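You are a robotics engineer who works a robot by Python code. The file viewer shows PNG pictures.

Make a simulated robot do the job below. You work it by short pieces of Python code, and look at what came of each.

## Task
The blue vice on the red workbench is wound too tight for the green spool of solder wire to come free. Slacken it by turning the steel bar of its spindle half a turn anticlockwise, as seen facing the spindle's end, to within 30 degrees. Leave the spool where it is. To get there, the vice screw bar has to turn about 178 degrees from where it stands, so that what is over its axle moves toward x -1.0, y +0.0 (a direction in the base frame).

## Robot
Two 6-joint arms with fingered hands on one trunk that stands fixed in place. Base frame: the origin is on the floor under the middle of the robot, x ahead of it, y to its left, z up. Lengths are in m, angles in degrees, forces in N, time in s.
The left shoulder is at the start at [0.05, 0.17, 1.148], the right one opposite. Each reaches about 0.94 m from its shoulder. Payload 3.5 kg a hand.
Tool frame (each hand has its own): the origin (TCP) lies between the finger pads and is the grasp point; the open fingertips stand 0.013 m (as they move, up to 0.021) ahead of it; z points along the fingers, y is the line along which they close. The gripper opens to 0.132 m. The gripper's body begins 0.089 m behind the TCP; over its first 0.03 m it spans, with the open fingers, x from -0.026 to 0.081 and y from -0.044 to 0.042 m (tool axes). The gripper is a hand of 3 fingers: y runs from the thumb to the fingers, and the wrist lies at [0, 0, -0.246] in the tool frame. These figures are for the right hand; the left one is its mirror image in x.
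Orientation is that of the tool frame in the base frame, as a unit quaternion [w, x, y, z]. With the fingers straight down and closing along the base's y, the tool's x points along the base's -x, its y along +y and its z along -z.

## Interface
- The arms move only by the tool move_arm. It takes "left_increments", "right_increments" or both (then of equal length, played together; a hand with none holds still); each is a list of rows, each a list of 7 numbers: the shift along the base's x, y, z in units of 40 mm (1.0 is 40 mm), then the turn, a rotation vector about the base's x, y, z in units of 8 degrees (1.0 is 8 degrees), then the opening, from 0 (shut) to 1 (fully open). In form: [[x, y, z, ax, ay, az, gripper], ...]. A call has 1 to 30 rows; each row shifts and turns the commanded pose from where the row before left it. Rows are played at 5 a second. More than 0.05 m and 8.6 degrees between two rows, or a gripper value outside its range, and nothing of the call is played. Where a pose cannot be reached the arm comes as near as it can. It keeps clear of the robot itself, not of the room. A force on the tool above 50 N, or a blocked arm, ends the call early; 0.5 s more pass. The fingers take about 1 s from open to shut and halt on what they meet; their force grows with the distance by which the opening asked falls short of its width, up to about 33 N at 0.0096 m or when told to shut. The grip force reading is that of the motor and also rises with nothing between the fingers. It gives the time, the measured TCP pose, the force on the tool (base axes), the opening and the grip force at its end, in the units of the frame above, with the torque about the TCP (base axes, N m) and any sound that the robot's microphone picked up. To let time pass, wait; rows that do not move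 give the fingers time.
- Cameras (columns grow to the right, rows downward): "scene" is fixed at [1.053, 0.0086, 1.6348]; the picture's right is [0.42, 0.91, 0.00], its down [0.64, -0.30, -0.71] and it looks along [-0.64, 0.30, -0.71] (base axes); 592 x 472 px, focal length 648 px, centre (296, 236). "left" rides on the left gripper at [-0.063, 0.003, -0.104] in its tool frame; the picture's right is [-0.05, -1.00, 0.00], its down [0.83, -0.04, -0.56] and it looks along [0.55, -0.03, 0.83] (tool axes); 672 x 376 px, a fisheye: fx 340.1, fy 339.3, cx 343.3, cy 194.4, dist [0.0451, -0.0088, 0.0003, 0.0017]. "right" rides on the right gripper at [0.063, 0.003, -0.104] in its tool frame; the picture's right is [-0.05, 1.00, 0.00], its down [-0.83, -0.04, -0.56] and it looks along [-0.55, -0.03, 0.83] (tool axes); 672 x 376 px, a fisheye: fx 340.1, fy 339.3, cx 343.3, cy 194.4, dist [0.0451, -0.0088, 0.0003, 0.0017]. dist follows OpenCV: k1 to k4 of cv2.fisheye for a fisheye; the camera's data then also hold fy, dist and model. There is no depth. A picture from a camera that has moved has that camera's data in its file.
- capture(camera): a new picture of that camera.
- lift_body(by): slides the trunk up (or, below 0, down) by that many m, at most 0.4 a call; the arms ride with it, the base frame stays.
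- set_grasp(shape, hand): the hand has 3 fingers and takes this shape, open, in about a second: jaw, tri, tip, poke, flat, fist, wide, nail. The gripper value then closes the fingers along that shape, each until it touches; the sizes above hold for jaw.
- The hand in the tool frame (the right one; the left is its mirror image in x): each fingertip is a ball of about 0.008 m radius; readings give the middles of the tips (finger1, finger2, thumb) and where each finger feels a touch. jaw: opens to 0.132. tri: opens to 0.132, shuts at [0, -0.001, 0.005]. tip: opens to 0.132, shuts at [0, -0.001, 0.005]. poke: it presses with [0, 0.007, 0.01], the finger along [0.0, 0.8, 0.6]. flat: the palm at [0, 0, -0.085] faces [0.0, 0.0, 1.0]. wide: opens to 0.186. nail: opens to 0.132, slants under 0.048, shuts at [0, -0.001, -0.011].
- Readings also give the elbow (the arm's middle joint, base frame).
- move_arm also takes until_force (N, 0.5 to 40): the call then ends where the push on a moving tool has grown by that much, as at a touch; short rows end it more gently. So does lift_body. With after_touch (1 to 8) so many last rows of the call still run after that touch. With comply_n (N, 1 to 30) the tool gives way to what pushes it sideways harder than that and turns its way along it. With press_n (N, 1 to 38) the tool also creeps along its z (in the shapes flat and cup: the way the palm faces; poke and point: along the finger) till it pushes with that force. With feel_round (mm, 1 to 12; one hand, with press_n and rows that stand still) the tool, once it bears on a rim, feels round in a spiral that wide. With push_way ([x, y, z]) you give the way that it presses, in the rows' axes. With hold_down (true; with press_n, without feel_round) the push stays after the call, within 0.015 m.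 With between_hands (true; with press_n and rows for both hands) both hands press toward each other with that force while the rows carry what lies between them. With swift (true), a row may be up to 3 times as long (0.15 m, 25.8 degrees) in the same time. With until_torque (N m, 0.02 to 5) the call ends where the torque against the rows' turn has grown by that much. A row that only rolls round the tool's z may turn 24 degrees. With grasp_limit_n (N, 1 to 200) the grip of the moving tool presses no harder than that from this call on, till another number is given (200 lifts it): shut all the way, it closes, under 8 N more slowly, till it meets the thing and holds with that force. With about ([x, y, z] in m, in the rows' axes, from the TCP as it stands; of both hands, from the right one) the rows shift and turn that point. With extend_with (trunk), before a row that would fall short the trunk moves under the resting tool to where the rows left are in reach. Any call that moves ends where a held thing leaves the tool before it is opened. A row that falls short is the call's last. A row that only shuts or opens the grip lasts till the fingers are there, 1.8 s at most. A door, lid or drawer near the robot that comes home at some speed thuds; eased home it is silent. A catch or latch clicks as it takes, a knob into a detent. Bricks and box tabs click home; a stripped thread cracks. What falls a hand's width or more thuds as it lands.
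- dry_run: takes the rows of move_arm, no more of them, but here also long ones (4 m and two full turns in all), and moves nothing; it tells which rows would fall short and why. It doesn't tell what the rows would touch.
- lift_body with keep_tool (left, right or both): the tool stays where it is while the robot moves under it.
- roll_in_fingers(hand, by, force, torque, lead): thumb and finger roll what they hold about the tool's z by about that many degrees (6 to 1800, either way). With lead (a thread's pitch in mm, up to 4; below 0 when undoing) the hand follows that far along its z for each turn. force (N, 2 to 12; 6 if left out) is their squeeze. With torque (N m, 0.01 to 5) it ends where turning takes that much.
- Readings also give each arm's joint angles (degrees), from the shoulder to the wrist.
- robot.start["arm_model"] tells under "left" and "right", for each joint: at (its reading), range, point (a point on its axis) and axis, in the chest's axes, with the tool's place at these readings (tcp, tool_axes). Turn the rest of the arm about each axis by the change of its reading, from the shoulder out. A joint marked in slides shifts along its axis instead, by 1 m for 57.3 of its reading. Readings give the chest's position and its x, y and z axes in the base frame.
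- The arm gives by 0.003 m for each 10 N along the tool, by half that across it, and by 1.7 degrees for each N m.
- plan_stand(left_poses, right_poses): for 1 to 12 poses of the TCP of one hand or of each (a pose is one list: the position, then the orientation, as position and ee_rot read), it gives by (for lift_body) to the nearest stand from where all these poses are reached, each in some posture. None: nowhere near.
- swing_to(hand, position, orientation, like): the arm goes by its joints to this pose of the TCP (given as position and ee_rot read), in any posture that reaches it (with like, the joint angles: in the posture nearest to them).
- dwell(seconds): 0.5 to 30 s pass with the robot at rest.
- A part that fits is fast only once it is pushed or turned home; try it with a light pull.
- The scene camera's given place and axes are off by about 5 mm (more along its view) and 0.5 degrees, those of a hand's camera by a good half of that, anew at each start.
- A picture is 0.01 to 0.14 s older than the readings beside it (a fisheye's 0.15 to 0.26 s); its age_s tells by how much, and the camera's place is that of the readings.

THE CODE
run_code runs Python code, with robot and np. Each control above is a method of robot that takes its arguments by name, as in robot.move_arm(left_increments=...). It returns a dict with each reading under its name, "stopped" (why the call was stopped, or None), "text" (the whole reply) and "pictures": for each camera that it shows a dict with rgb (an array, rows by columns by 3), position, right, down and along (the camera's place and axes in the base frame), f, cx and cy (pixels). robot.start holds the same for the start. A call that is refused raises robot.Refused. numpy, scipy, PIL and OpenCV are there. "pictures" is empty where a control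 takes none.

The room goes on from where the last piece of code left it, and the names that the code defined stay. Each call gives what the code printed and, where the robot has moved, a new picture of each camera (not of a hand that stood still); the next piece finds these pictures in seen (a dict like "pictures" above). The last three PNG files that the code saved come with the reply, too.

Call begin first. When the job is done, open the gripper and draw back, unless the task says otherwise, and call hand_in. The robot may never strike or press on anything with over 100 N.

Request:
begin()

```text
The code runs in /workdir/runs/start0.
t: 0.0
left_position: [0.4411, 0.5297, 1.1511]
left_ee_rot: [0.0, 0.0, 1.0, 0.0]
left_ft_force: [0.3, 0.2, -0.3]
left_moment: [-0.01, -0.04, 0.01]
left_grip_width: 0.1321
left_gripper_force: 0.0
left_shape: jaw
left_fingertips: [[-0.0124, 0.0737, 0.0049], [0.0126, 0.0747, 0.0053], [-0.0001, -0.0754, 0.0048]]
left_joint angles: [42.6, 115.0, 0.0, 9.4, 0.0, -115.0, 47.4]
left_elbow: [0.3727, 0.468, 1.3509]
right_position: [0.6693, -0.0055, 1.1224]
right_ee_rot: [0.0, 0.0, 1.0, 0.0]
right_ft_force: [0.4, -0.7, 0.1]
right_moment: [-0.02, 0.01, -0.03]
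right_grip_width: 0.1317
right_gripper_force: 0.0
right_shape: jaw
right_fingertips: [[0.0118, 0.0748, 0.0056], [-0.0114, 0.0732, 0.0058], [-0.0002, -0.0761, 0.0041]]
right_joint angles: [-14.8, 108.8, 0.0, 14.7, 0.0, -108.8, -75.2]
right_elbow: [0.579, -0.0316, 1.333]
trunk travel left (down, up): [-0.633, 0.077]
chest position: [-0.0005, 0.0012, 1.1514]
chest axes: [[1.0, 0.0, -0.0001], [0.0, 1.0, -0.0006], [0.0001, 0.0006, 1.0]]
at 0 s; pictures: scene, right, left
```

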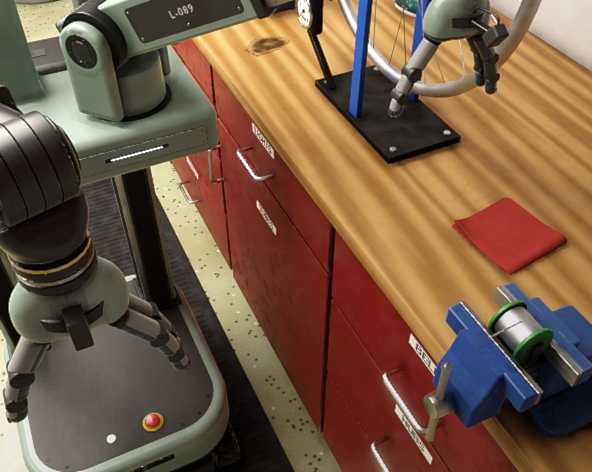

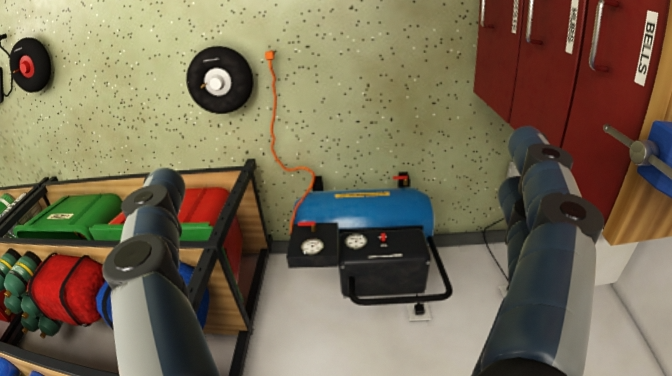

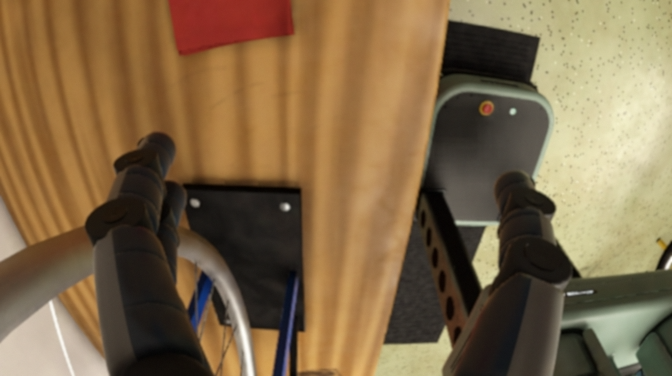

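```python
import numpy as np, cv2
from PIL import Image
s=robot.start
print(s.keys())
for k,v in s['pictures'].items():
    print(k,{a:b for a,b in v.items() if a!='rgb'})
print(s['arm_model'])
im=s['pictures']['scene']['rgb']
Image.fromarray(im[260:472,380:592]).resize((1060,1060),Image.BICUBIC).save('a.png')
im=s['pictures']['right']['rgb']
Image.fromarray(im[60:260,520:672]).resize((760,1000),Image.BICUBIC).save('b.png')
```

```text
dict_keys(['stopped', 'text', 't', 'left_position', 'left_ee_rot', 'left_ft_force', 'left_moment', 'left_grip_width', 'left_gripper_force', 'left_shape', 'left_fingertips', 'left_joint angles', 'left_elbow', 'right_position', 'right_ee_rot', 'right_ft_force', 'right_moment', 'right_grip_width', 'right_gripper_force', 'right_shape', 'right_fingertips', 'right_joint angles', 'right_elbow', 'trunk travel left (down, up)', 'chest position', 'chest axes', 'pictures', 'arm_model'])
scene {'position': array([1.053 , 0.0086, 1.6348]), 'right': array([0.4231, 0.9061, 0.    ]), 'down': array([ 0.6407, -0.2991, -0.7072]), 'along': array([-0.6408,  0.2992, -0.7071]), 'f': 648.4, 'cx': 296.0, 'cy': 236.0, 'age_s': 0.043}
right {'position': array([ 6.0690e-01, -5.0000e-04,  1.2274e+00]), 'right': array([ 0.0526,  0.9986, -0.0011]), 'down': array([ 0.8311, -0.0432,  0.5545]), 'along': array([ 0.5537, -0.03  , -0.8322]), 'f': 340.1, 'cx': 343.3, 'cy': 194.4, 'fy': 339.3, 'dist': array([ 0.0451, -0.0088,  0.0003,  0.0017]), 'model': 'fisheye', 'age_s': 0.174}
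left {'position': array([0.5028, 0.533 , 1.2552]), 'right': array([ 0.0533, -0.9985,  0.0016]), 'down': array([-0.8306, -0.0435,  0.5552]), 'along': array([-0.5543, -0.031 , -0.8317]), 'f': 340.1, 'cx': 343.3, 'cy': 194.4, 'fy': 339.3, 'dist': array([ 0.0451, -0.0088,  0.0003,  0.0017]), 'model': 'fisheye', 'age_s': 0.151}
{'left': {'at': [42.62, 114.98, 0.0, 9.43, -0.01, -114.96, 47.38], 'range': [[-107.0, 107.0], [38.0, 138.0], [0.0, 0.0], [0.0, 16.0], [-164.0, 164.0], [-115.0, 115.0], [-172.0, 172.0]], 'point': [[0.0499, 0.1694, -0.1332], [0.0498, 0.1693, -0.0032], [0.2499, 0.3534, 0.1236], [0.3731, 0.4666, 0.2017], [0.3731, 0.4666, 0.2017], [0.4398, 0.528, 0.244], [0.4398, 0.5281, 0.179]], 'axis': [[-0.0001, -0.0006, 1.0], [0.6771, -0.7359, -0.0003], [0.0, 0.0, 0.0], [0.667, 0.6135, 0.4228], [-0.667, -0.6135, -0.4228], [0.6772, -0.7358, -0.0004], [-0.0003, -0.0009, 1.0]], 'slides': [False, False, False, True, False, False, False], 'tcp': [0.4398, 0.5282, -0.0024], 'tool_axes': [[-1.0, -0.0001, -0.0003], [-0.0001, 1.0, 0.0009], [0.0003, 0.0009, -1.0]]}, 'right': {'at': [-14.82, 108.77, 0.0, 14.72, 0.0, -108.77, -75.18], 'range': [[-107.0, 107.0], [38.0, 138.0], [0.0, 0.0], [0.0, 16.0], [-164.0, 164.0], [-115.0, 115.0], [-172.0, 172.0]], 'point': [[0.0499, -0.1706, -0.1334], [0.0498, -0.1707, -0.0034], [0.3244, -0.0981, 0.0932], [0.5778, -0.0311, 0.1824], [0.5778, -0.0311, 0.1824], [0.6694, -0.0069, 0.2146], [0.6694, -0.0068, 0.1496]], 'axis': [[0.0001, 0.0006, -1.0], [0.2558, -0.9667, -0.0005], [0.0, 0.0, 0.0], [0.9153, 0.242, 0.3221], [0.9153, 0.242, 0.3221], [0.2558, -0.9667, -0.0005], [0.0001, 0.0005, -1.0]], 'slides': [False, False, False, True, False, False, False], 'tcp': [0.6694, -0.0067, -0.0317], 'tool_axes': [[-1.0, 0.0, -0.0001], [0.0, 1.0, 0.0005], [0.0001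, 0.0005, -1.0]]}}
at 0 s; pictures: a.png, b.png
```

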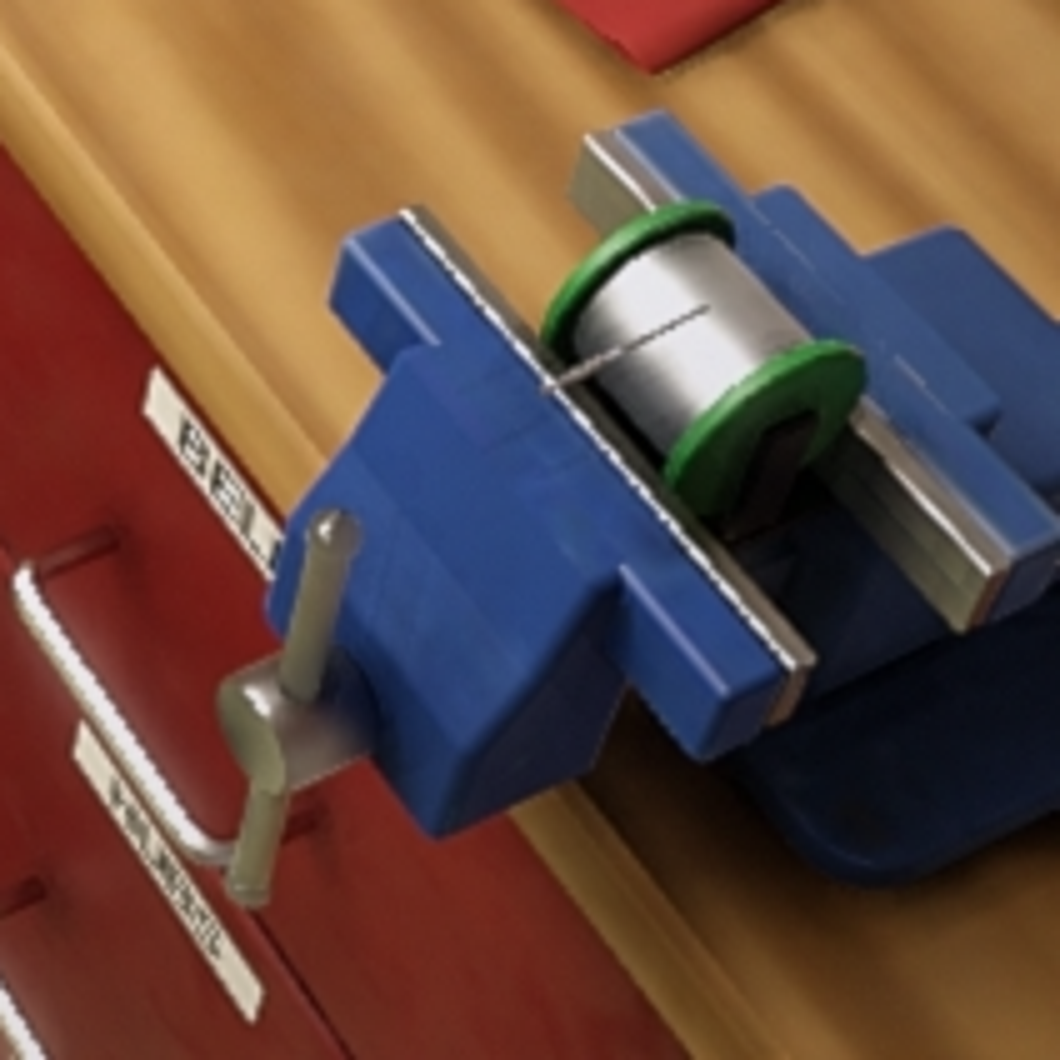

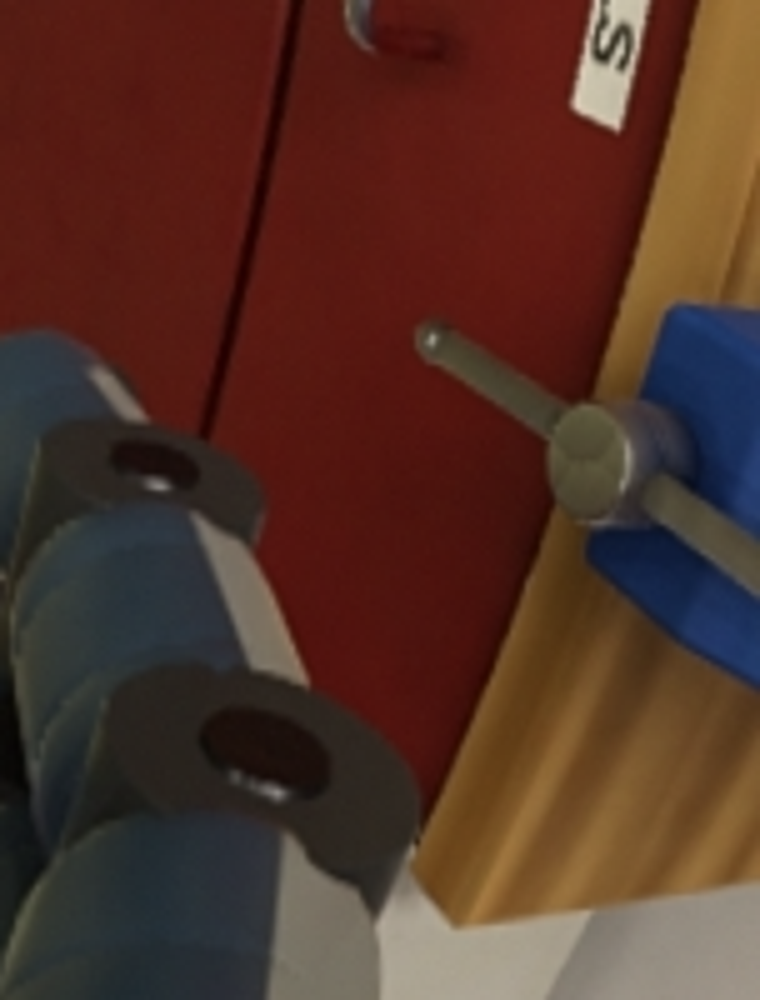

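```python
from scipy.spatial.transform import Rotation as Rot
def ray(c,u,v):
    if c.get('model')=='fisheye':
        K=np.array([[c['f'],0,c['cx']],[0,c['fy'],c['cy']],[0,0,1.]])
        x=(u-c['cx'])/c['f']; y=(v-c['cy'])/c['fy']
        td=np.hypot(x,y); th=td; k=c['dist']
        for i in range(30):
            th=td/(1+k[0]*th**2+k[1]*th**4+k[2]*th**6+k[3]*th**8)
        d=np.array([x/td*np.sin(th),y/td*np.sin(th),np.cos(th)]) if td>1e-9 else np.array([0,0,1.])
    else:
        d=np.array([(u-c['cx'])/c['f'],(v-c['cy'])/c['f'],1.])
    d=d[0]*np.array(c['right'])+d[1]*np.array(c['down'])+d[2]*np.array(c['along'])
    return np.array(c['position']),d/np.linalg.norm(d)
def proj(c,p):
    q=np.array(p)-c['position']; x,y,z=q@c['right'],q@c['down'],q@c['along']
    if c.get('model')=='fisheye':
        r=np.hypot(x,y); th=np.arctan2(r,z); k=c['dist']
        td=th*(1+k[0]*th**2+k[1]*th**4+k[2]*th**6+k[3]*th**8)
        return np.array([c['cx']+c['f']*td*x/r,c['cy']+c['fy']*td*y/r])
    return np.array([c['cx']+c['f']*x/z,c['cy']+c['f']*y/z])
def tri(rs):
    A=np.zeros((3,3));b=np.zeros(3)
    for o,d in rs:
        M=np.eye(3)-np.outer(d,d);A+=M;b+=M@o
    p=np.linalg.solve(A,b)
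    return p,[round(float(np.linalg.norm(np.cross(p-o,d))),4) for o,d in rs]
def onplane(r,ax,val):
    o,d=r; return o+d*(val-o[ax])/d[ax]
P0=s['pictures']
np.set_printoptions(precision=4,suppress=True)
print(tri([ray(P0['scene'],429.4,438),ray(P0['right'],606.6,128)]))
print(tri([ray(P0['scene'],430,406),ray(P0['right'],637.4,152.4)]))
h,_=tri([ray(P0['scene'],430,406),ray(P0['right'],637.4,152.4)])
print(onplane(ray(P0['scene'],446.6,366),1,h[1]+.01),onplane(ray(P0['scene'],429.4,438),1,h[1]+.01))
# cloth corners
print(tri([ray(P0['scene'],454,224),ray(P0['left'],292,34)]))
print(tri([ray(P0['scene'],507,197),ray(P0['left'],179,54)]))
print(tri([ray(P0['scene'],392,150),ray(P0['left'],285,207)]))
print(tri([ray(P0['scene'],446,132),ray(P0['left'],194,203)]))
```

```text
(array([0.7571, 0.3376, 0.8708]), [0.0061, 0.0061])
(array([0.753 , 0.3268, 0.948 ]), [0.0046, 0.0046])
[0.7508 0.3368 1.0153] [0.7569 0.3368 0.8593]
(array([0.4542, 0.5837, 0.877 ]), [0.0018, 0.0018])
(array([0.4327, 0.7166, 0.8719]), [0.0051, 0.0051])
(array([0.2203, 0.6007, 0.8669]), [0.0019, 0.0019])
(array([0.2023, 0.7458, 0.8501]), [0.0028, 0.0028])
at 0 s; pictures: none, as the robot has not moved
```

```python
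last=s
def q2R(q): return Rot.from_quat([q[1],q[2],q[3],q[0]])
def R2q(R):
    q=R.as_quat(); return [float(q[3]),float(q[0]),float(q[1]),float(q[2])]
def pose(h,r=None):
    r=r or last
    return np.array(r[h+'_position']),q2R(r[h+'_ee_rot'])
def rows_to(p0,R0,p1,R1,g,step=0.035,ang=7.):
    dp=np.array(p1)-p0; rv=np.degrees((R1*R0.inv()).as_rotvec())
    n=int(max(1,np.ceil(np.linalg.norm(dp)/step),np.ceil(np.linalg.norm(rv)/ang)))
    return [[*map(float,dp/n/0.04),*map(float,rv/n/8),float(g)] for i in range(n)]
def frame(z,y=None,x=None):
    z=np.array(z,float);z/=np.linalg.norm(z)
    if y is not None:
        y=np.array(y,float);y-=z*(y@z);y/=np.linalg.norm(y);x=np.cross(y,z)
    else:
        x=np.array(x,float);x-=z*(x@z);x/=np.linalg.norm(x);y=np.cross(z,x)
    return Rot.from_matrix(np.c_[x,y,z])
def show(r,h):
    print('t',r['t'],'stopped',r['stopped'])
    for k in ['position','ee_rot','ft_force','moment','grip_width','gripper_force','joint angles','elbow']:
        print(' ',h,k,r.get(h+'_'+k))
p,R=pose('right')
R1=frame([0.15,0.75,-0.65],x=[0,-1,-1])
rows=rows_to(p,R,[0.70,0.12,1.06],R1,1)
print(len(rows)); print(robot.dry_run(right_increments=rows)['text'])
R1=frame([0.35,0.9,-0.1],x=[0,0,1])
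rows=rows_to(p,R,[0.68,0.15,0.95],R1,1)
print(len(rows)); print(robot.dry_run(right_increments=rows)['text'])
for lean in [0,3,6,10]:
    a=np.radians(lean)
    poses=[]
    for th in [0,-90,-178]:
        Rr=Rot.from_rotvec([0,0,-a])*Rot.from_rotvec([0,np.radians(th),0])*frame([0,1,0],x=[0,0,-1])
        poses.append([0.753,0.337,0.945]+R2q(Rr))
    print(lean,robot.plan_stand(left_poses=poses)['text'])
```

```text
14
every row is in reach
right fingertips at the last pose, as now bent (base frame): [[0.628, 0.124, 1.038], [0.628, 0.139, 1.056], [0.775, 0.115, 1.064]]
19
every row is in reach
right fingertips at the last pose, as now bent (base frame): [[0.752, 0.129, 0.96], [0.751, 0.126, 0.936], [0.612, 0.181, 0.948]]
0 by: None
3 by: None
6 by: None
10 by: None
at 0 s; pictures: scene
```

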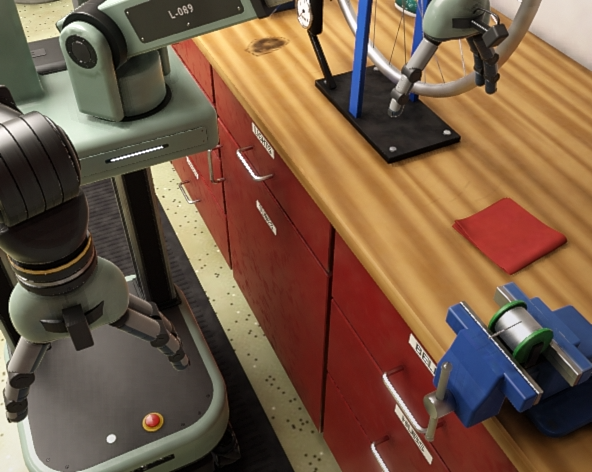

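```python
p,R=pose('right')
R1=frame([0.15,0.75,-0.65],x=[0,-1,-1])
rows=rows_to(p,R,[0.70,0.14,1.04],R1,1)
last=robot.move_arm(right_increments=rows)
show(last,'right')
V1=robot.capture(camera='right')['pictures']['right']
print({a:b for a,b in V1.items() if a!='rgb'})
u=proj(V1,[0.753,0.33,0.945]);print(u)
def crop(c,u,w=80,sc=6,name='a.png'):
    x0=int(u[0]-w);y0=int(u[1]-w)
    Image.fromarray(c['rgb']).crop((x0,y0,x0+2*w,y0+2*w)).resize((2*w*sc,2*w*sc),Image.BICUBIC).save(name)
    print(name,'origin',x0,y0,'scale',sc)
crop(V1,u)
```

```text
t 4.3 stopped None
  right position [0.7021, 0.1394, 1.0386]
  right ee_rot [0.34, -0.624, 0.66, 0.244]
  right ft_force [-0.6, 0.2, 0.7]
  right moment [0.0, 0.0, 0.02]
  right grip_width 0.1317
  right gripper_force 0.1
  right joint angles [-11.5, 94.4, 0.0, 12.0, 46.4, -76.0, -169.4]
  right elbow [0.5683, -0.0635, 1.1909]
{'position': array([0.6835, 0.0216, 1.0591]), 'right': array([-0.9882,  0.1392, -0.0646]), 'down': array([-0.0467,  0.1279,  0.9906]), 'along': array([ 0.1462,  0.982 , -0.1199]), 'f': 340.1, 'cx': 343.3, 'cy': 194.4, 'fy': 339.3, 'dist': array([ 0.0451, -0.0088,  0.0003,  0.0017]), 'model': 'fisheye', 'age_s': 0.172}
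[324.479  115.9121]
a.png origin 244 35 scale 6
at 4 s; pictures: scene, right, a.png
```

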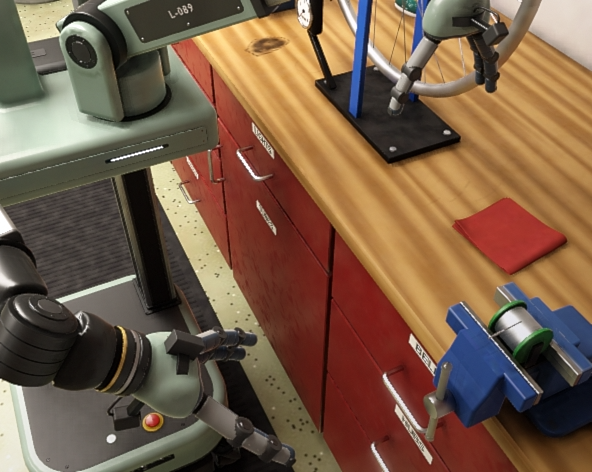

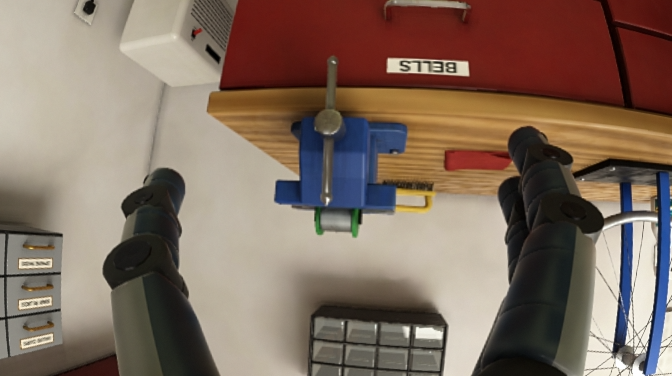

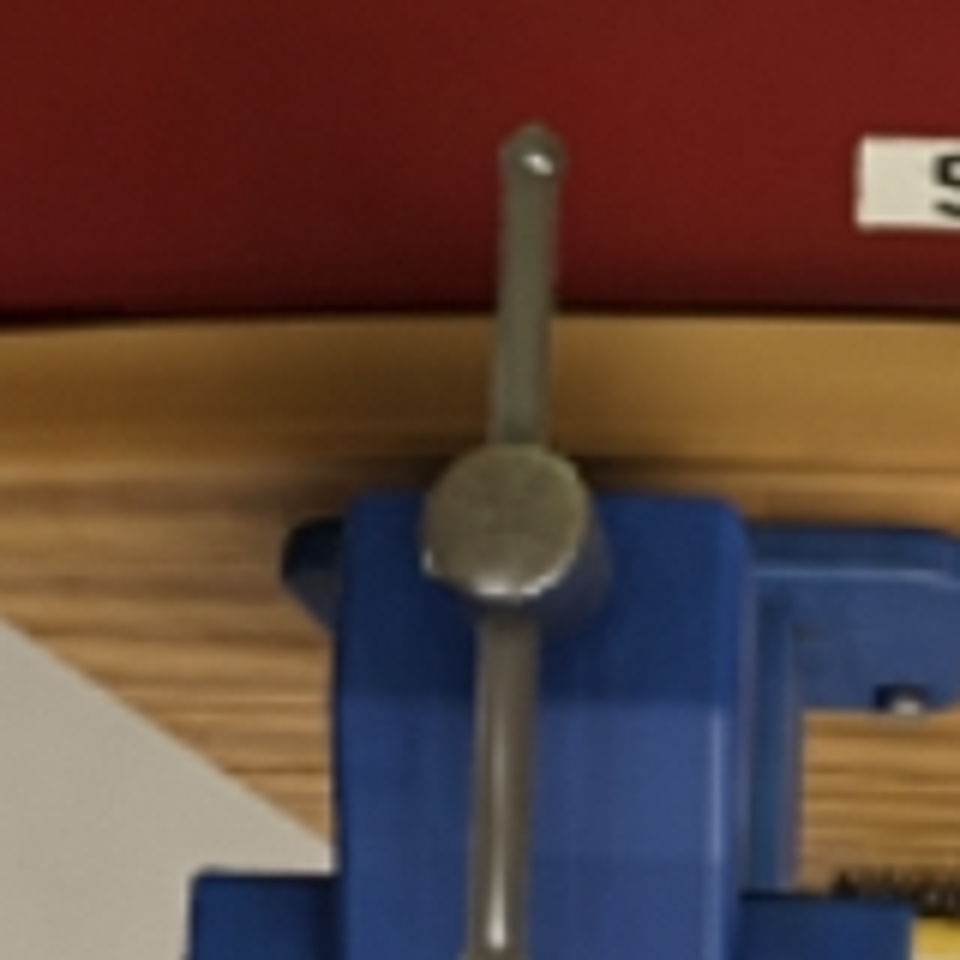

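```python
crop(V1,[330,130],w=90,sc=6,name='a.png')
p,R=pose('right')
R1=frame([0.5,0.6,-0.62],x=[-0.6,-0.8,-1])
rows=rows_to(p,R,[0.63,0.22,1.0],R1,1)
d=robot.dry_run(right_increments=rows)['text'];print(d)
if d.startswith('every'):
    last=robot.move_arm(right_increments=rows)
    show(last,'right')
    robot.dwell(seconds=0.5)
    V2=robot.capture(camera='right')['pictures']['right']
    u=proj(V2,[0.753,0.335,0.95]);print(u)
    crop(V2,u,w=100,sc=5,name='b.png')
```

```text
a.png origin 240 40 scale 6
every row is in reach
right fingertips at the last pose, as now bent (base frame): [[0.569, 0.263, 0.985], [0.578, 0.275, 1.004], [0.689, 0.176, 1.0]]
t 6.0 stopped None
  right position [0.627, 0.2195, 0.9995]
  right ee_rot [0.4, -0.393, 0.809, 0.176]
  right ft_force [0.3, -1.3, 0.3]
  right moment [-0.01, 0.02, 0.01]
  right grip_width 0.1318
  right gripper_force 0.1
  right joint angles [-28.1, 90.1, 0.0, 5.3, 25.1, -43.2, -124.9]
  right elbow [0.4136, 0.0259, 1.1479]
[319.3328 147.1921]
b.png origin 219 47 scale 5
at 6 s; pictures: scene, right, a.png, b.png
```

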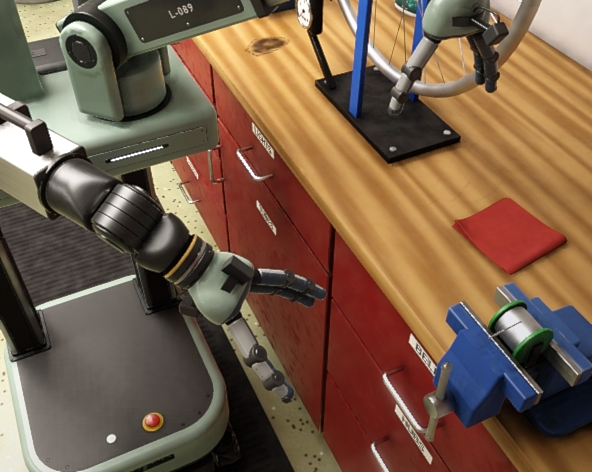

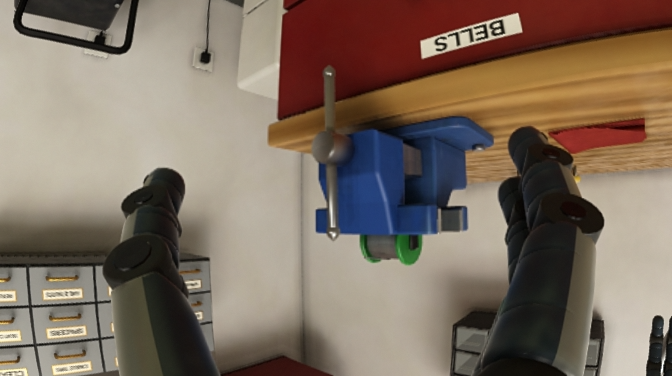

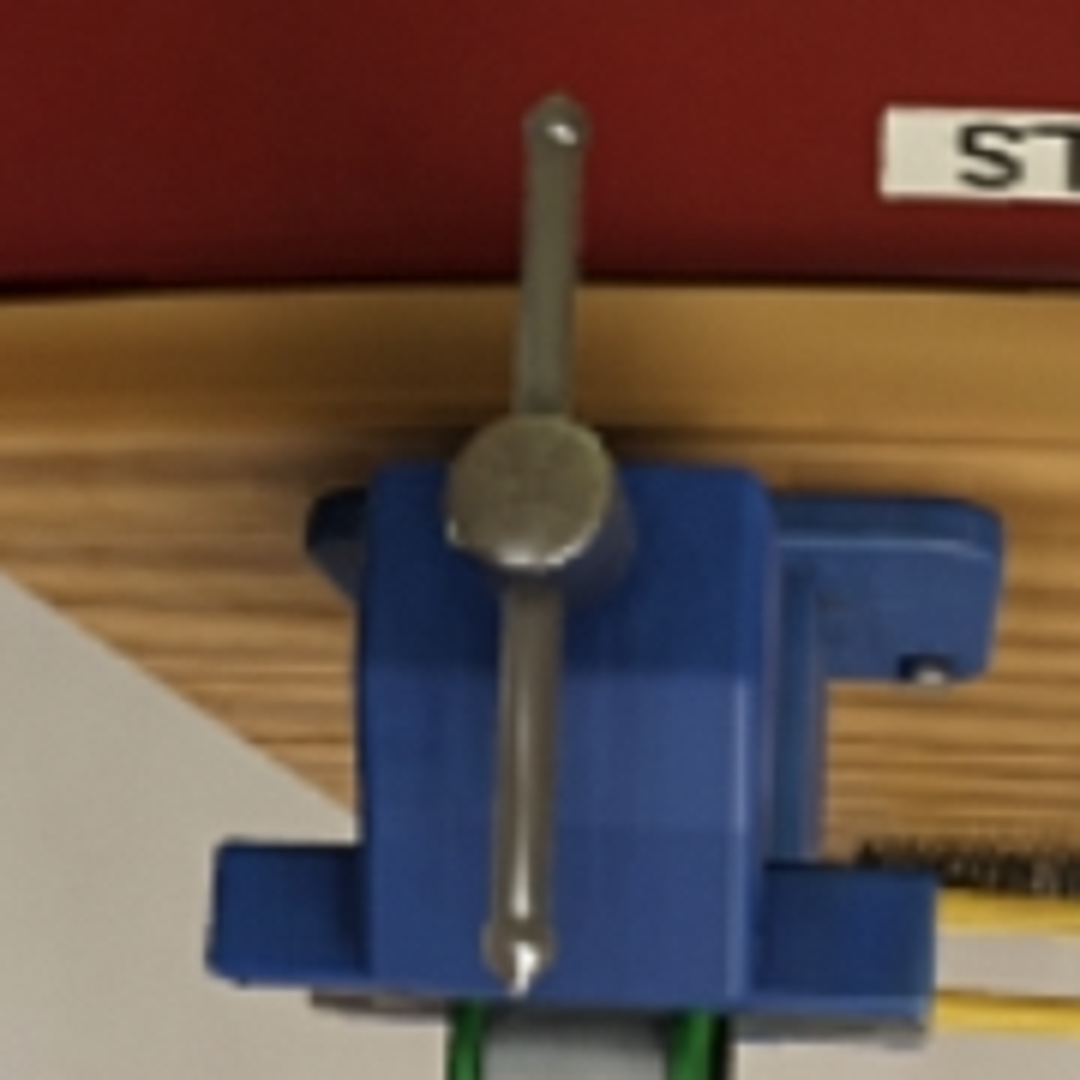

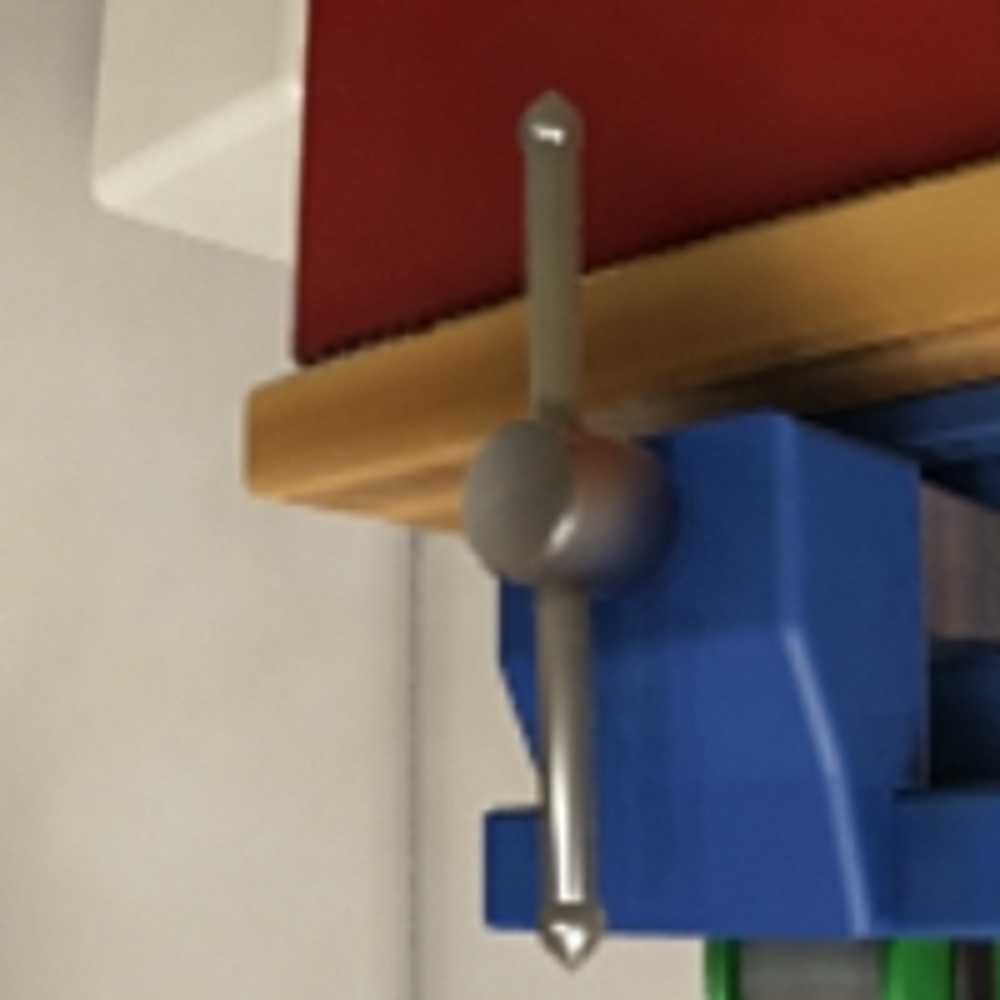

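```python
def a1(x,y): return ray(V1,240+x/6-.5,40+y/6-.5)
def a2(x,y): return ray(V2,219+x/5-.5,47+y/5-.5)
bot=tri([a1(557,126),a2(551,128)]);top=tri([a1(519,945),a2(571,930)]);hub=tri([a1(530,495),a2(520,500)])
print('bot',bot,'top',top,'hubend',hub)
print('mid',(bot[0]+top[0])/2,'len',np.linalg.norm(top[0]-bot[0]),'ang',np.degrees(np.arctan2((top[0]-bot[0])[0],(top[0]-bot[0])[2])))
print('face corner low',tri([a1(755,470),a2(778,413)]),'face corner up',tri([a1(745,680),a2(790,625)]))
print('jaw corner',tri([a1(215,975),a2(487,922)]))
print('with V0',tri([a1(557,126),a2(551,128),ray(P0['right'],606.1,127.5)]),tri([a1(530,495),a2(520,500),ray(P0['right'],636.9,151.9)]))
for n,pt in [('bot',bot),('top',top),('hub',hub)]: print(n,proj(P0['scene'],pt[0]))
d1=np.linalg.norm(hub[0]-V1['position']);print('hub dia',165/6/340*d1,'bar dia',56/6/340*d1)
print('bench corner',tri([ray(V1,210,93),a2(250,395)]))
AM=s['arm_model']
def fk(h,q):
    m=AM[h];R=Rot.identity();t=np.zeros(3)
    for i in range(7):
        d=np.radians(q[i]-m['at'][i]);ax=np.array(m['axis'][i]);pt=np.array(m['point'][i])
        if np.linalg.norm(ax)<.5: continue
        if m['slides'][i]: t=t+R.apply(ax*d)
        else:
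            Ri=Rot.from_rotvec(ax*d); t=t+R.apply(pt-Ri.apply(pt)); R=R*Ri
    return R.apply(m['tcp'])+t, R*Rot.from_matrix(np.array(m['tool_axes']).T)
print(fk('right',last['right_joint angles'])[0]+last['chest position'],last['right_position'],last['chest position'])
from scipy.optimize import least_squares
def ik(h,p,R,cz,q0):
    rg=np.array(AM[h]['range']);idx=[0,1,3,4,5,6]
    def f(x):
        q=np.zeros(7);q[idx]=x;pp,RR=fk(h,q)
        return np.r_[(pp+[0,0,cz]-p)*100,(RR*R.inv()).as_rotvec()*20]
    lo=rg[idx,0].copy();hi=rg[idx,1].copy();lo[-1]=-720;hi[-1]=720;hi[2]=30
    r=least_squares(f,np.clip(np.array(q0,float)[idx],lo+.01,hi-.01),bounds=(lo,hi))
    q=np.zeros(7);q[idx]=r.x;return q,np.linalg.norm(r.fun)
np.set_printoptions(precision=3,suppress=True,linewidth=150)
C=(bot[0]+top[0])/2
for cz in [1.15,1.05,0.95]:
  for lean in [0,5,10,20]:
    Rr=Rot.from_rotvec([0,0,-np.radians(lean)])*frame([0,1,0],x=[0,0,-1])
    print(cz,lean,ik('left',C,Rr,cz,[0,90,0,12,-90,-80,0]),ik('left',C,Rr,cz,[0,90,0,12,90,80,0])[0])
```

```text
bot (array([0.7536, 0.3475, 0.8735]), [0.0003, 0.0003]) top (array([0.7486, 0.3465, 1.0236]), [0.0008, 0.0008]) hubend (array([0.7505, 0.3363, 0.9493]), [0.0002, 0.0002])
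mid [0.7511 0.347  0.9486] len 0.150197707467286 ang -1.908887265505493
face corner low (array([0.7164, 0.3663, 0.9336]), [0.0004, 0.0004]) face corner up (array([0.7164, 0.3685, 0.9717]), [0.0001, 0.0001])
jaw corner (array([0.8186, 0.3958, 1.0256]), [0.0005, 0.0005])
with V0 (array([0.7527, 0.3437, 0.8744]), [0.0008, 0.0022, 0.0027]) (array([0.7499, 0.333 , 0.9495]), [0.0007, 0.002, 0.0025])
bot [436.6628 427.2067]
top [453.9402 357.1998]
hub [437.0698 397.0797]
hub dia 0.02749803648915508 bar dia 0.009332666929652634
bench corner (array([0.9466, 0.4229, 0.8719]), [0.0001, 0.0001])
[0.6262 0.2199 0.9968] [0.627, 0.2195, 0.9995] [-0.0006, 0.0013, 1.1514]
1.15 0 (array([ -5.601,  74.278,   0.   ,  17.866, -88.445, -95.383, 195.781]), np.float64(4.2232276790366526e-14)) [-5.601 74.291  0.    17.867 91.545 95.39  15.78 ]
1.15 5 (array([ -5.698,  73.81 ,   0.   ,  16.683, -89.772, -90.662, 196.178]), np.float64(4.705040823708615e-14)) [-5.698 73.823  0.    16.685 90.219 90.67  16.178]
1.15 10 (array([ -5.639,  73.313,   0.   ,  15.503, -91.22 , -85.814, 196.72 ]), np.float64(7.67420334337097e-14)) [-5.64  73.327  0.    15.504 88.771 85.822 16.719]
1.15 20 (array([ -4.991,  72.242,   0.   ,  13.185, -94.638, -75.712, 198.33 ]), np.float64(7.99745978927824e-14)) [-4.993 72.256  0.    13.187 85.353 75.72  18.33 ]
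1.05 0 (array([ -5.596,  82.055,   0.   ,  16.689, -89.191, -95.539, 187.97 ]), np.float64(1.5064285662495527e-11)) [-5.597 82.068  0.    16.691 90.799 95.546  7.969]
1.05 5 (array([ -5.693,  81.809,   0.   ,  15.472, -89.867, -90.683, 188.179]), np.float64(3.048147917370693e-11)) [-5.694 81.822  0.    15.473 90.123 90.69   8.178]
1.05 10 (array([ -5.634,  81.547,   0.   ,  14.254, -90.608, -85.678, 188.464]), np.float64(6.62980720404321e-14)) [-5.635 81.561  0.    14.255 89.383 85.685  8.464]
1.05 20 (array([ -4.986,  80.978,   0.   ,  11.856, -92.371, -75.172, 189.321]), np.float64(3.746899908271529e-14)) [-4.988 80.993  0.    11.857 87.62  75.18   9.32 ]
0.95 0 (array([ -5.592,  90.135,   0.   ,  16.299, -89.98 , -95.593, 179.851]), np.float64(5.936320051211852e-14)) [-5.592 90.149  0.    16.301 90.01  95.6   -0.15 ]
0.95 5 (array([ -5.689,  90.14 ,   0.   ,  15.069, -89.968, -90.69 , 179.847]), np.float64(4.5438378098141807e-13)) [-5.689 90.153  0.    15.071 90.023 90.697 -0.153]
0.95 10 (array([ -5.629,  90.145,   0.   ,  13.838, -89.954, -85.63 , 179.842]), np.float64(1.5222611172485233e-14)) [-5.63  90.159  0.    13.84  90.036 85.638 -0.159]
0.95 20 (array([ -4.981,  90.155,   0.   ,  11.413, -89.921, -74.982, 179.826]), np.float64(3.292403514039737e-11)) [-4.983 90.169  0.    11.414 90.07  74.991 -0.175]
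at 6 s; pictures: none, as the robot has not moved
```

```python
Rdown=q2R([0,0,1,0])
p,R=pose('right')
Rp=Rot.from_rotvec([0,0,np.radians(30)])*Rdown
rows=rows_to(p,R,[0.62,-0.05,1.10],Rp,1)+rows_to(np.array([0.62,-0.05,1.10]),Rp,[0.55,-0.32,1.12],Rp,1)
d=robot.dry_run(right_increments=rows)['text'];print(len(rows),d)
if d.startswith('every'):
    last=robot.move_arm(right_increments=rows);show(last,'right')
    p,R=pose('left')
    rows=rows_to(p,R,[0.46,0.46,1.15],R,1,step=0.02)+rows_to(np.array([0.46,0.46,1.15]),R,[0.63,0.18,1.13],R,1,step=0.03)
    d=robot.dry_run(left_increments=rows)['text'];print(len(rows),d)
    if d.startswith('every'):
        last=robot.move_arm(left_increments=rows);show(last,'left')
```

```text
17 every row is in reach
right fingertips at the last pose, as now bent (base frame): [[0.504, -0.262, 1.116], [0.525, -0.249, 1.116], [0.589, -0.384, 1.117]]
t 10.5 stopped None
  right position [0.551, -0.3191, 1.123]
  right ee_rot [-0.001, -0.261, 0.965, 0.001]
  right ft_force [-0.5, -0.1, 0.5]
  right moment [0.0, 0.02, 0.0]
  right grip_width 0.1318
  right gripper_force 0.0
  right joint angles [16.6, 112.5, 0.0, 8.4, -0.1, -112.7, -136.8]
  right elbow [0.4661, -0.2937, 1.3249]
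15 left hand would fall short: row 4 (row 4: joint 5 at its end (1 is at the shoulder); short by 0.009 m and 1.0 degrees; another posture of the arm reaches the last pose; with extend_with the robot looks for a place from which the rows are in reach)
left fingertips at the last pose, as now bent (base frame): [[0.644, 0.254, 1.123], [0.62, 0.254, 1.123], [0.632, 0.105, 1.124]]
at 10 s; pictures: scene, right
```

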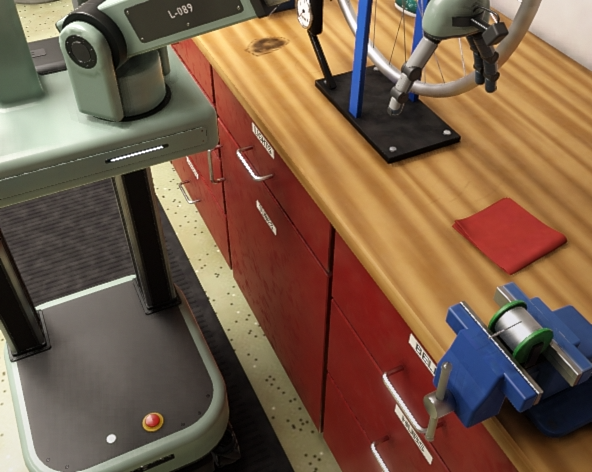

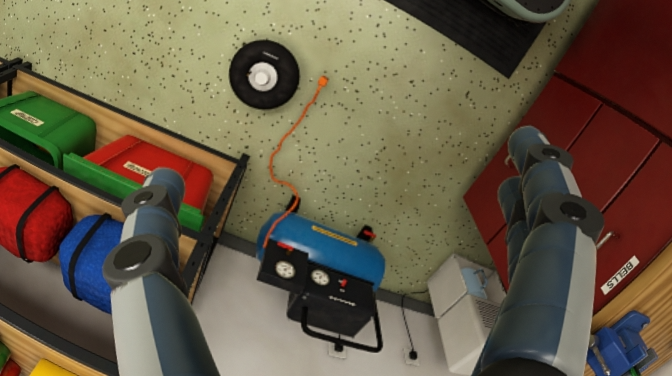

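```python
def jrows(h,q1,g,n):
    q0=np.array(last[h+'_joint angles']);rows=[];pp,Rp=fk(h,q0)
    for i in range(1,n+1):
        p,R=fk(h,q0+(np.array(q1)-q0)*i/n)
        rows.append([*map(float,(p-pp)/0.04),*map(float,np.degrees((R*Rp.inv()).as_rotvec())/8),float(g)]);pp,Rp=p,R
    return rows
rows=jrows('left',[0,110,0,11,0,-108,0],1,20)
d=robot.dry_run(left_increments=rows)['text'];print(len(rows),d)
if d.startswith('every'):
    last=robot.move_arm(left_increments=rows);show(last,'left')
```

```text
20 every row is in reach
left fingertips at the last pose, as now bent (base frame): [[0.708, 0.158, 1.108], [0.708, 0.182, 1.108], [0.559, 0.17, 1.104]]
t 16.0 stopped None
  left position [0.6326, 0.1699, 1.1099]
  left ee_rot [0.012, 0.708, 0.706, 0.01]
  left ft_force [-0.1, -0.7, 0.6]
  left moment [0.04, -0.02, 0.03]
  left grip_width 0.1321
  left gripper_force 0.1
  left joint angles [0.1, 109.7, 0.0, 10.9, 0.1, -107.9, -0.2]
  left elbow [0.5319, 0.17, 1.3195]
at 16 s; pictures: scene, left
```

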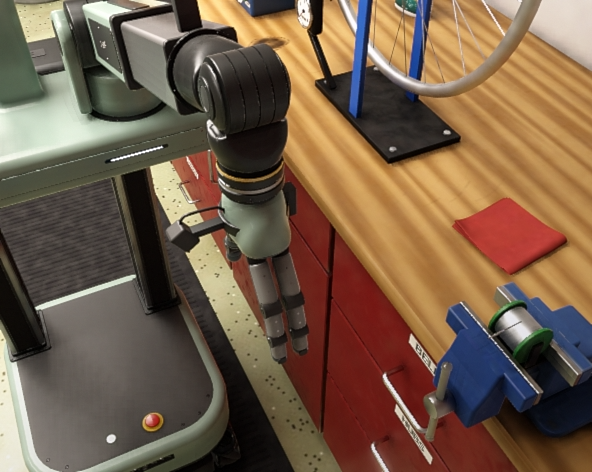

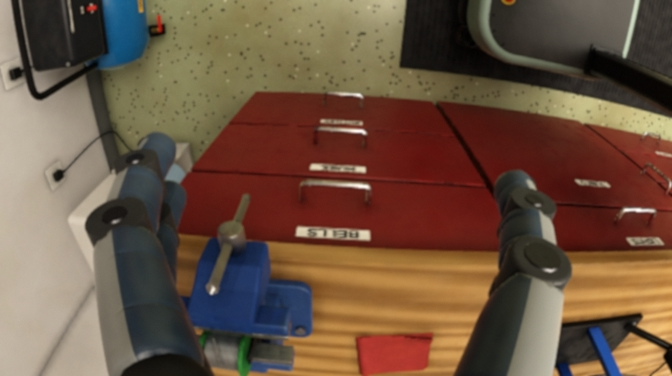

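```python
VL0=seen['left']
print('pred',[proj(VL0,x[0]) for x in (bot,top,hub)])
crop(VL0,[230,240],w=70,sc=7,name='a.png')
LEAN=3.
def Rh(phi,lean=None):
    lean=LEAN if lean is None else lean
    return Rot.from_rotvec([0,0,-np.radians(lean)])*Rot.from_rotvec([0,np.radians(phi),0])*frame([0,1,0],x=[1,0,0])
q,e=ik('left',np.array([0.715,0.25,0.9486+0.2]),Rh(28),1.1514,[-8,90,0,12,-90,-90,-110]);print(q,e)
q0=np.array(last['left_joint angles'])
print(np.array([fk('left',q0+(q-q0)*t)[0]+[0,0,1.1514] for t in np.linspace(0,1,8)]))
rows=jrows('left',q,0.81,24)
d=robot.dry_run(left_increments=rows)['text'];print(len(rows),d)
if d.startswith('every'):
    last=robot.move_arm(left_increments=rows);show(last,'left')
    last=robot.lift_body(by=-0.2);show(last,'left');print(last['chest position'],last['left_fingertips'])
```

```text
pred [array([245.049, 195.656]), array([209.455, 286.029]), array([228.207, 226.877])]
a.png origin 160 170 scale 7
[ -14.225   90.025    0.      14.48   -89.972 -101.226 -118.032] 1.8178211594516604e-10
[[0.632 0.17  1.108]
 [0.642 0.201 1.087]
 [0.651 0.23  1.078]
 [0.661 0.254 1.078]
 [0.672 0.27  1.087]
 [0.685 0.275 1.104]
 [0.699 0.269 1.125]
 [0.715 0.25  1.149]]
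24 every row is in reach
left fingertips at the last pose, as now bent (base frame): [[0.671, 0.257, 1.091], [0.693, 0.256, 1.08], [0.751, 0.253, 1.217]]
t 21.4 stopped None
  left position [0.7182, 0.2495, 1.1513]
  left ee_rot [0.689, -0.684, 0.187, 0.151]
  left ft_force [-1.1, 0.9, 0.2]
  left moment [0.01, 0.0, 0.01]
  left grip_width 0.1061
  left gripper_force 0.1
  left joint angles [-14.2, 90.1, 0.0, 14.6, -89.7, -101.3, -117.7]
  left elbow [0.6088, 0.0307, 1.1461]
t 24.6 stopped None
  left position [0.7174, 0.2482, 0.9506]
  left ee_rot [0.689, -0.684, 0.188, 0.15]
  left ft_force [0.5, 0.3, -0.2]
  left moment [-0.05, -0.01, 0.01]
  left grip_width 0.1061
  left gripper_force 0.0
  left joint angles [-14.3, 90.0, 0.0, 14.6, -89.6, -101.2, -117.6]
  left elbow [0.6039, 0.027, 0.9497]
[0.001, 0.0008, 0.9535] [[-0.0116, 0.0606, 0.0056], [0.0123, 0.0598, 0.0047], [0.0001, -0.0617, 0.0035]]
at 25 s; pictures: scene, right, left, a.png
```

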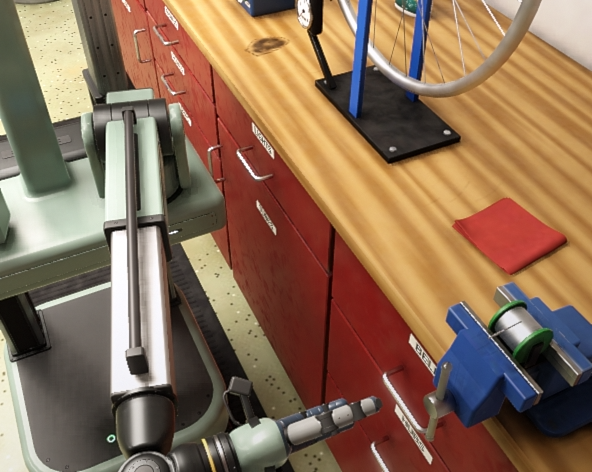

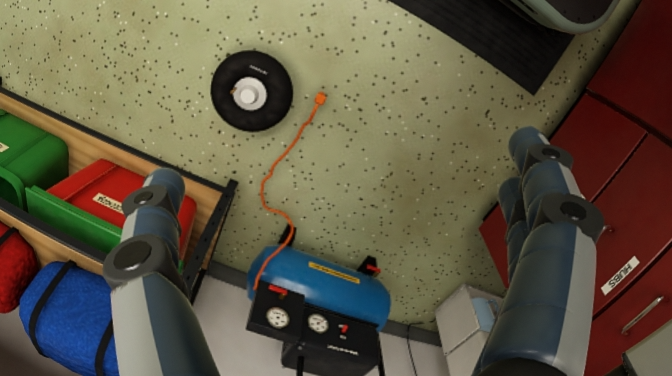

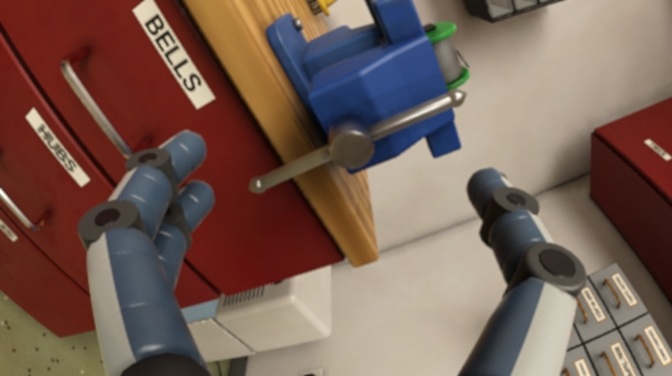

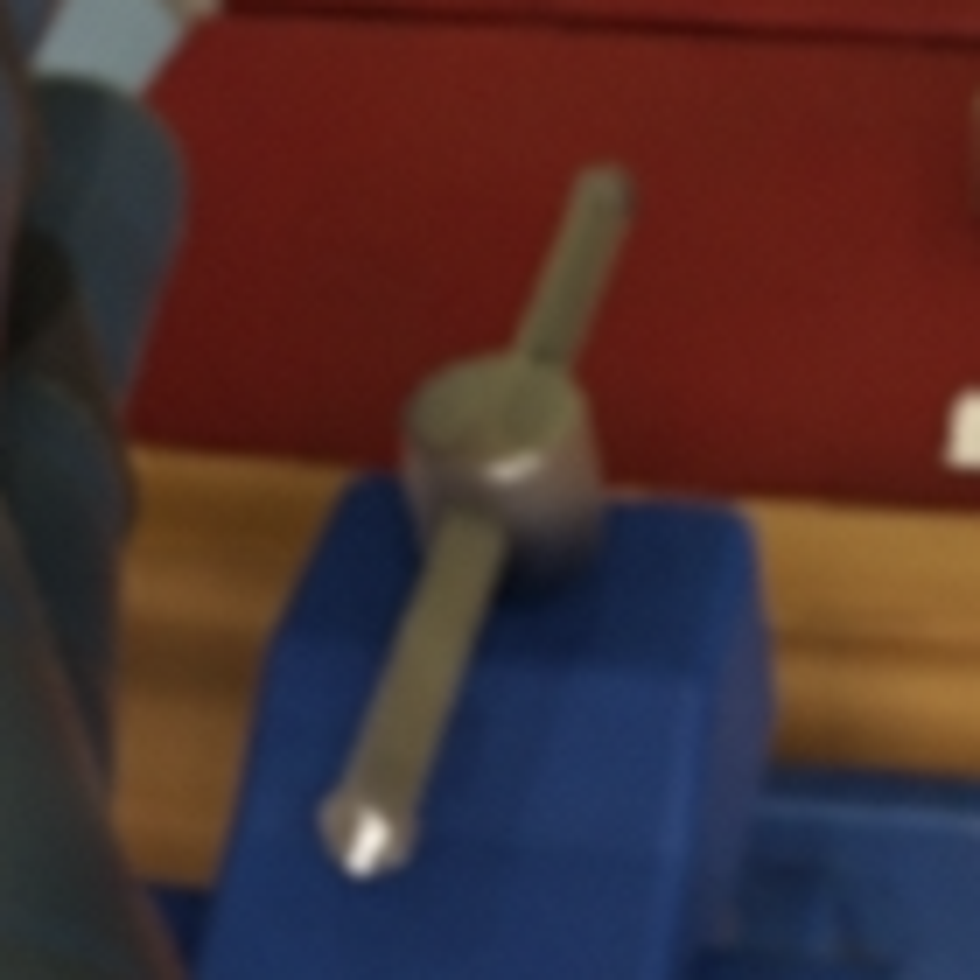

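```python
VL1=seen['left']
crop(VL1,[355,145],w=120,sc=4,name='a.png')
print('pred',[proj(VL1,x[0]) for x in (bot,top,hub)])
p,R=pose('left')
rows=rows_to(p,R,[0.742,0.305,0.951],Rh(28),0.81,step=0.012)
d=robot.dry_run(left_increments=rows)['text'];print(len(rows),d)
if d.startswith('every'):
    last=robot.move_arm(left_increments=rows,until_force=6);show(last,'left')
    last=robot.dwell(seconds=0.5)
    VL2=robot.capture(camera='left')['pictures']['left']
    print('pred',[proj(VL2,x[0]) for x in (bot,top,hub)])
    p,R=pose('left');print('tips',[proj(VL2,p+R.apply(t)) for t in last['left_fingertips']])
    Image.fromarray(VL2['rgb']).crop((140,60,580,300)).resize((1320,720),Image.BICUBIC).save('b.png')
```

```text
a.png origin 235 25 scale 4
pred [array([265.247, 180.455]), array([469.141,  91.305]), array([363.177, 143.417])]
6 every row is in reach
left fingertips at the last pose, as now bent (base frame): [[0.703, 0.313, 0.903], [0.724, 0.312, 0.891], [0.771, 0.309, 1.005]]
t 27.6 stopped None
  left position [0.7427, 0.3063, 0.951]
  left ee_rot [0.689, -0.683, 0.19, 0.154]
  left ft_force [0.2, 0.0, 0.1]
  left moment [0.01, -0.01, 0.02]
  left grip_width 0.1061
  left gripper_force 0.1
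  left joint angles [-9.1, 89.9, 0.0, 15.3, -89.8, -96.1, -118.1]
  left elbow [0.6309, 0.0772, 0.9497]
pred [array([221.635, 206.662]), array([494.351,  83.983]), array([346.345, 158.651])]
tips [array([182.426, 141.529]), array([194.314, 196.202]), array([501.014, 185.674])]
at 28 s; pictures: scene, left, a.png, b.png
```

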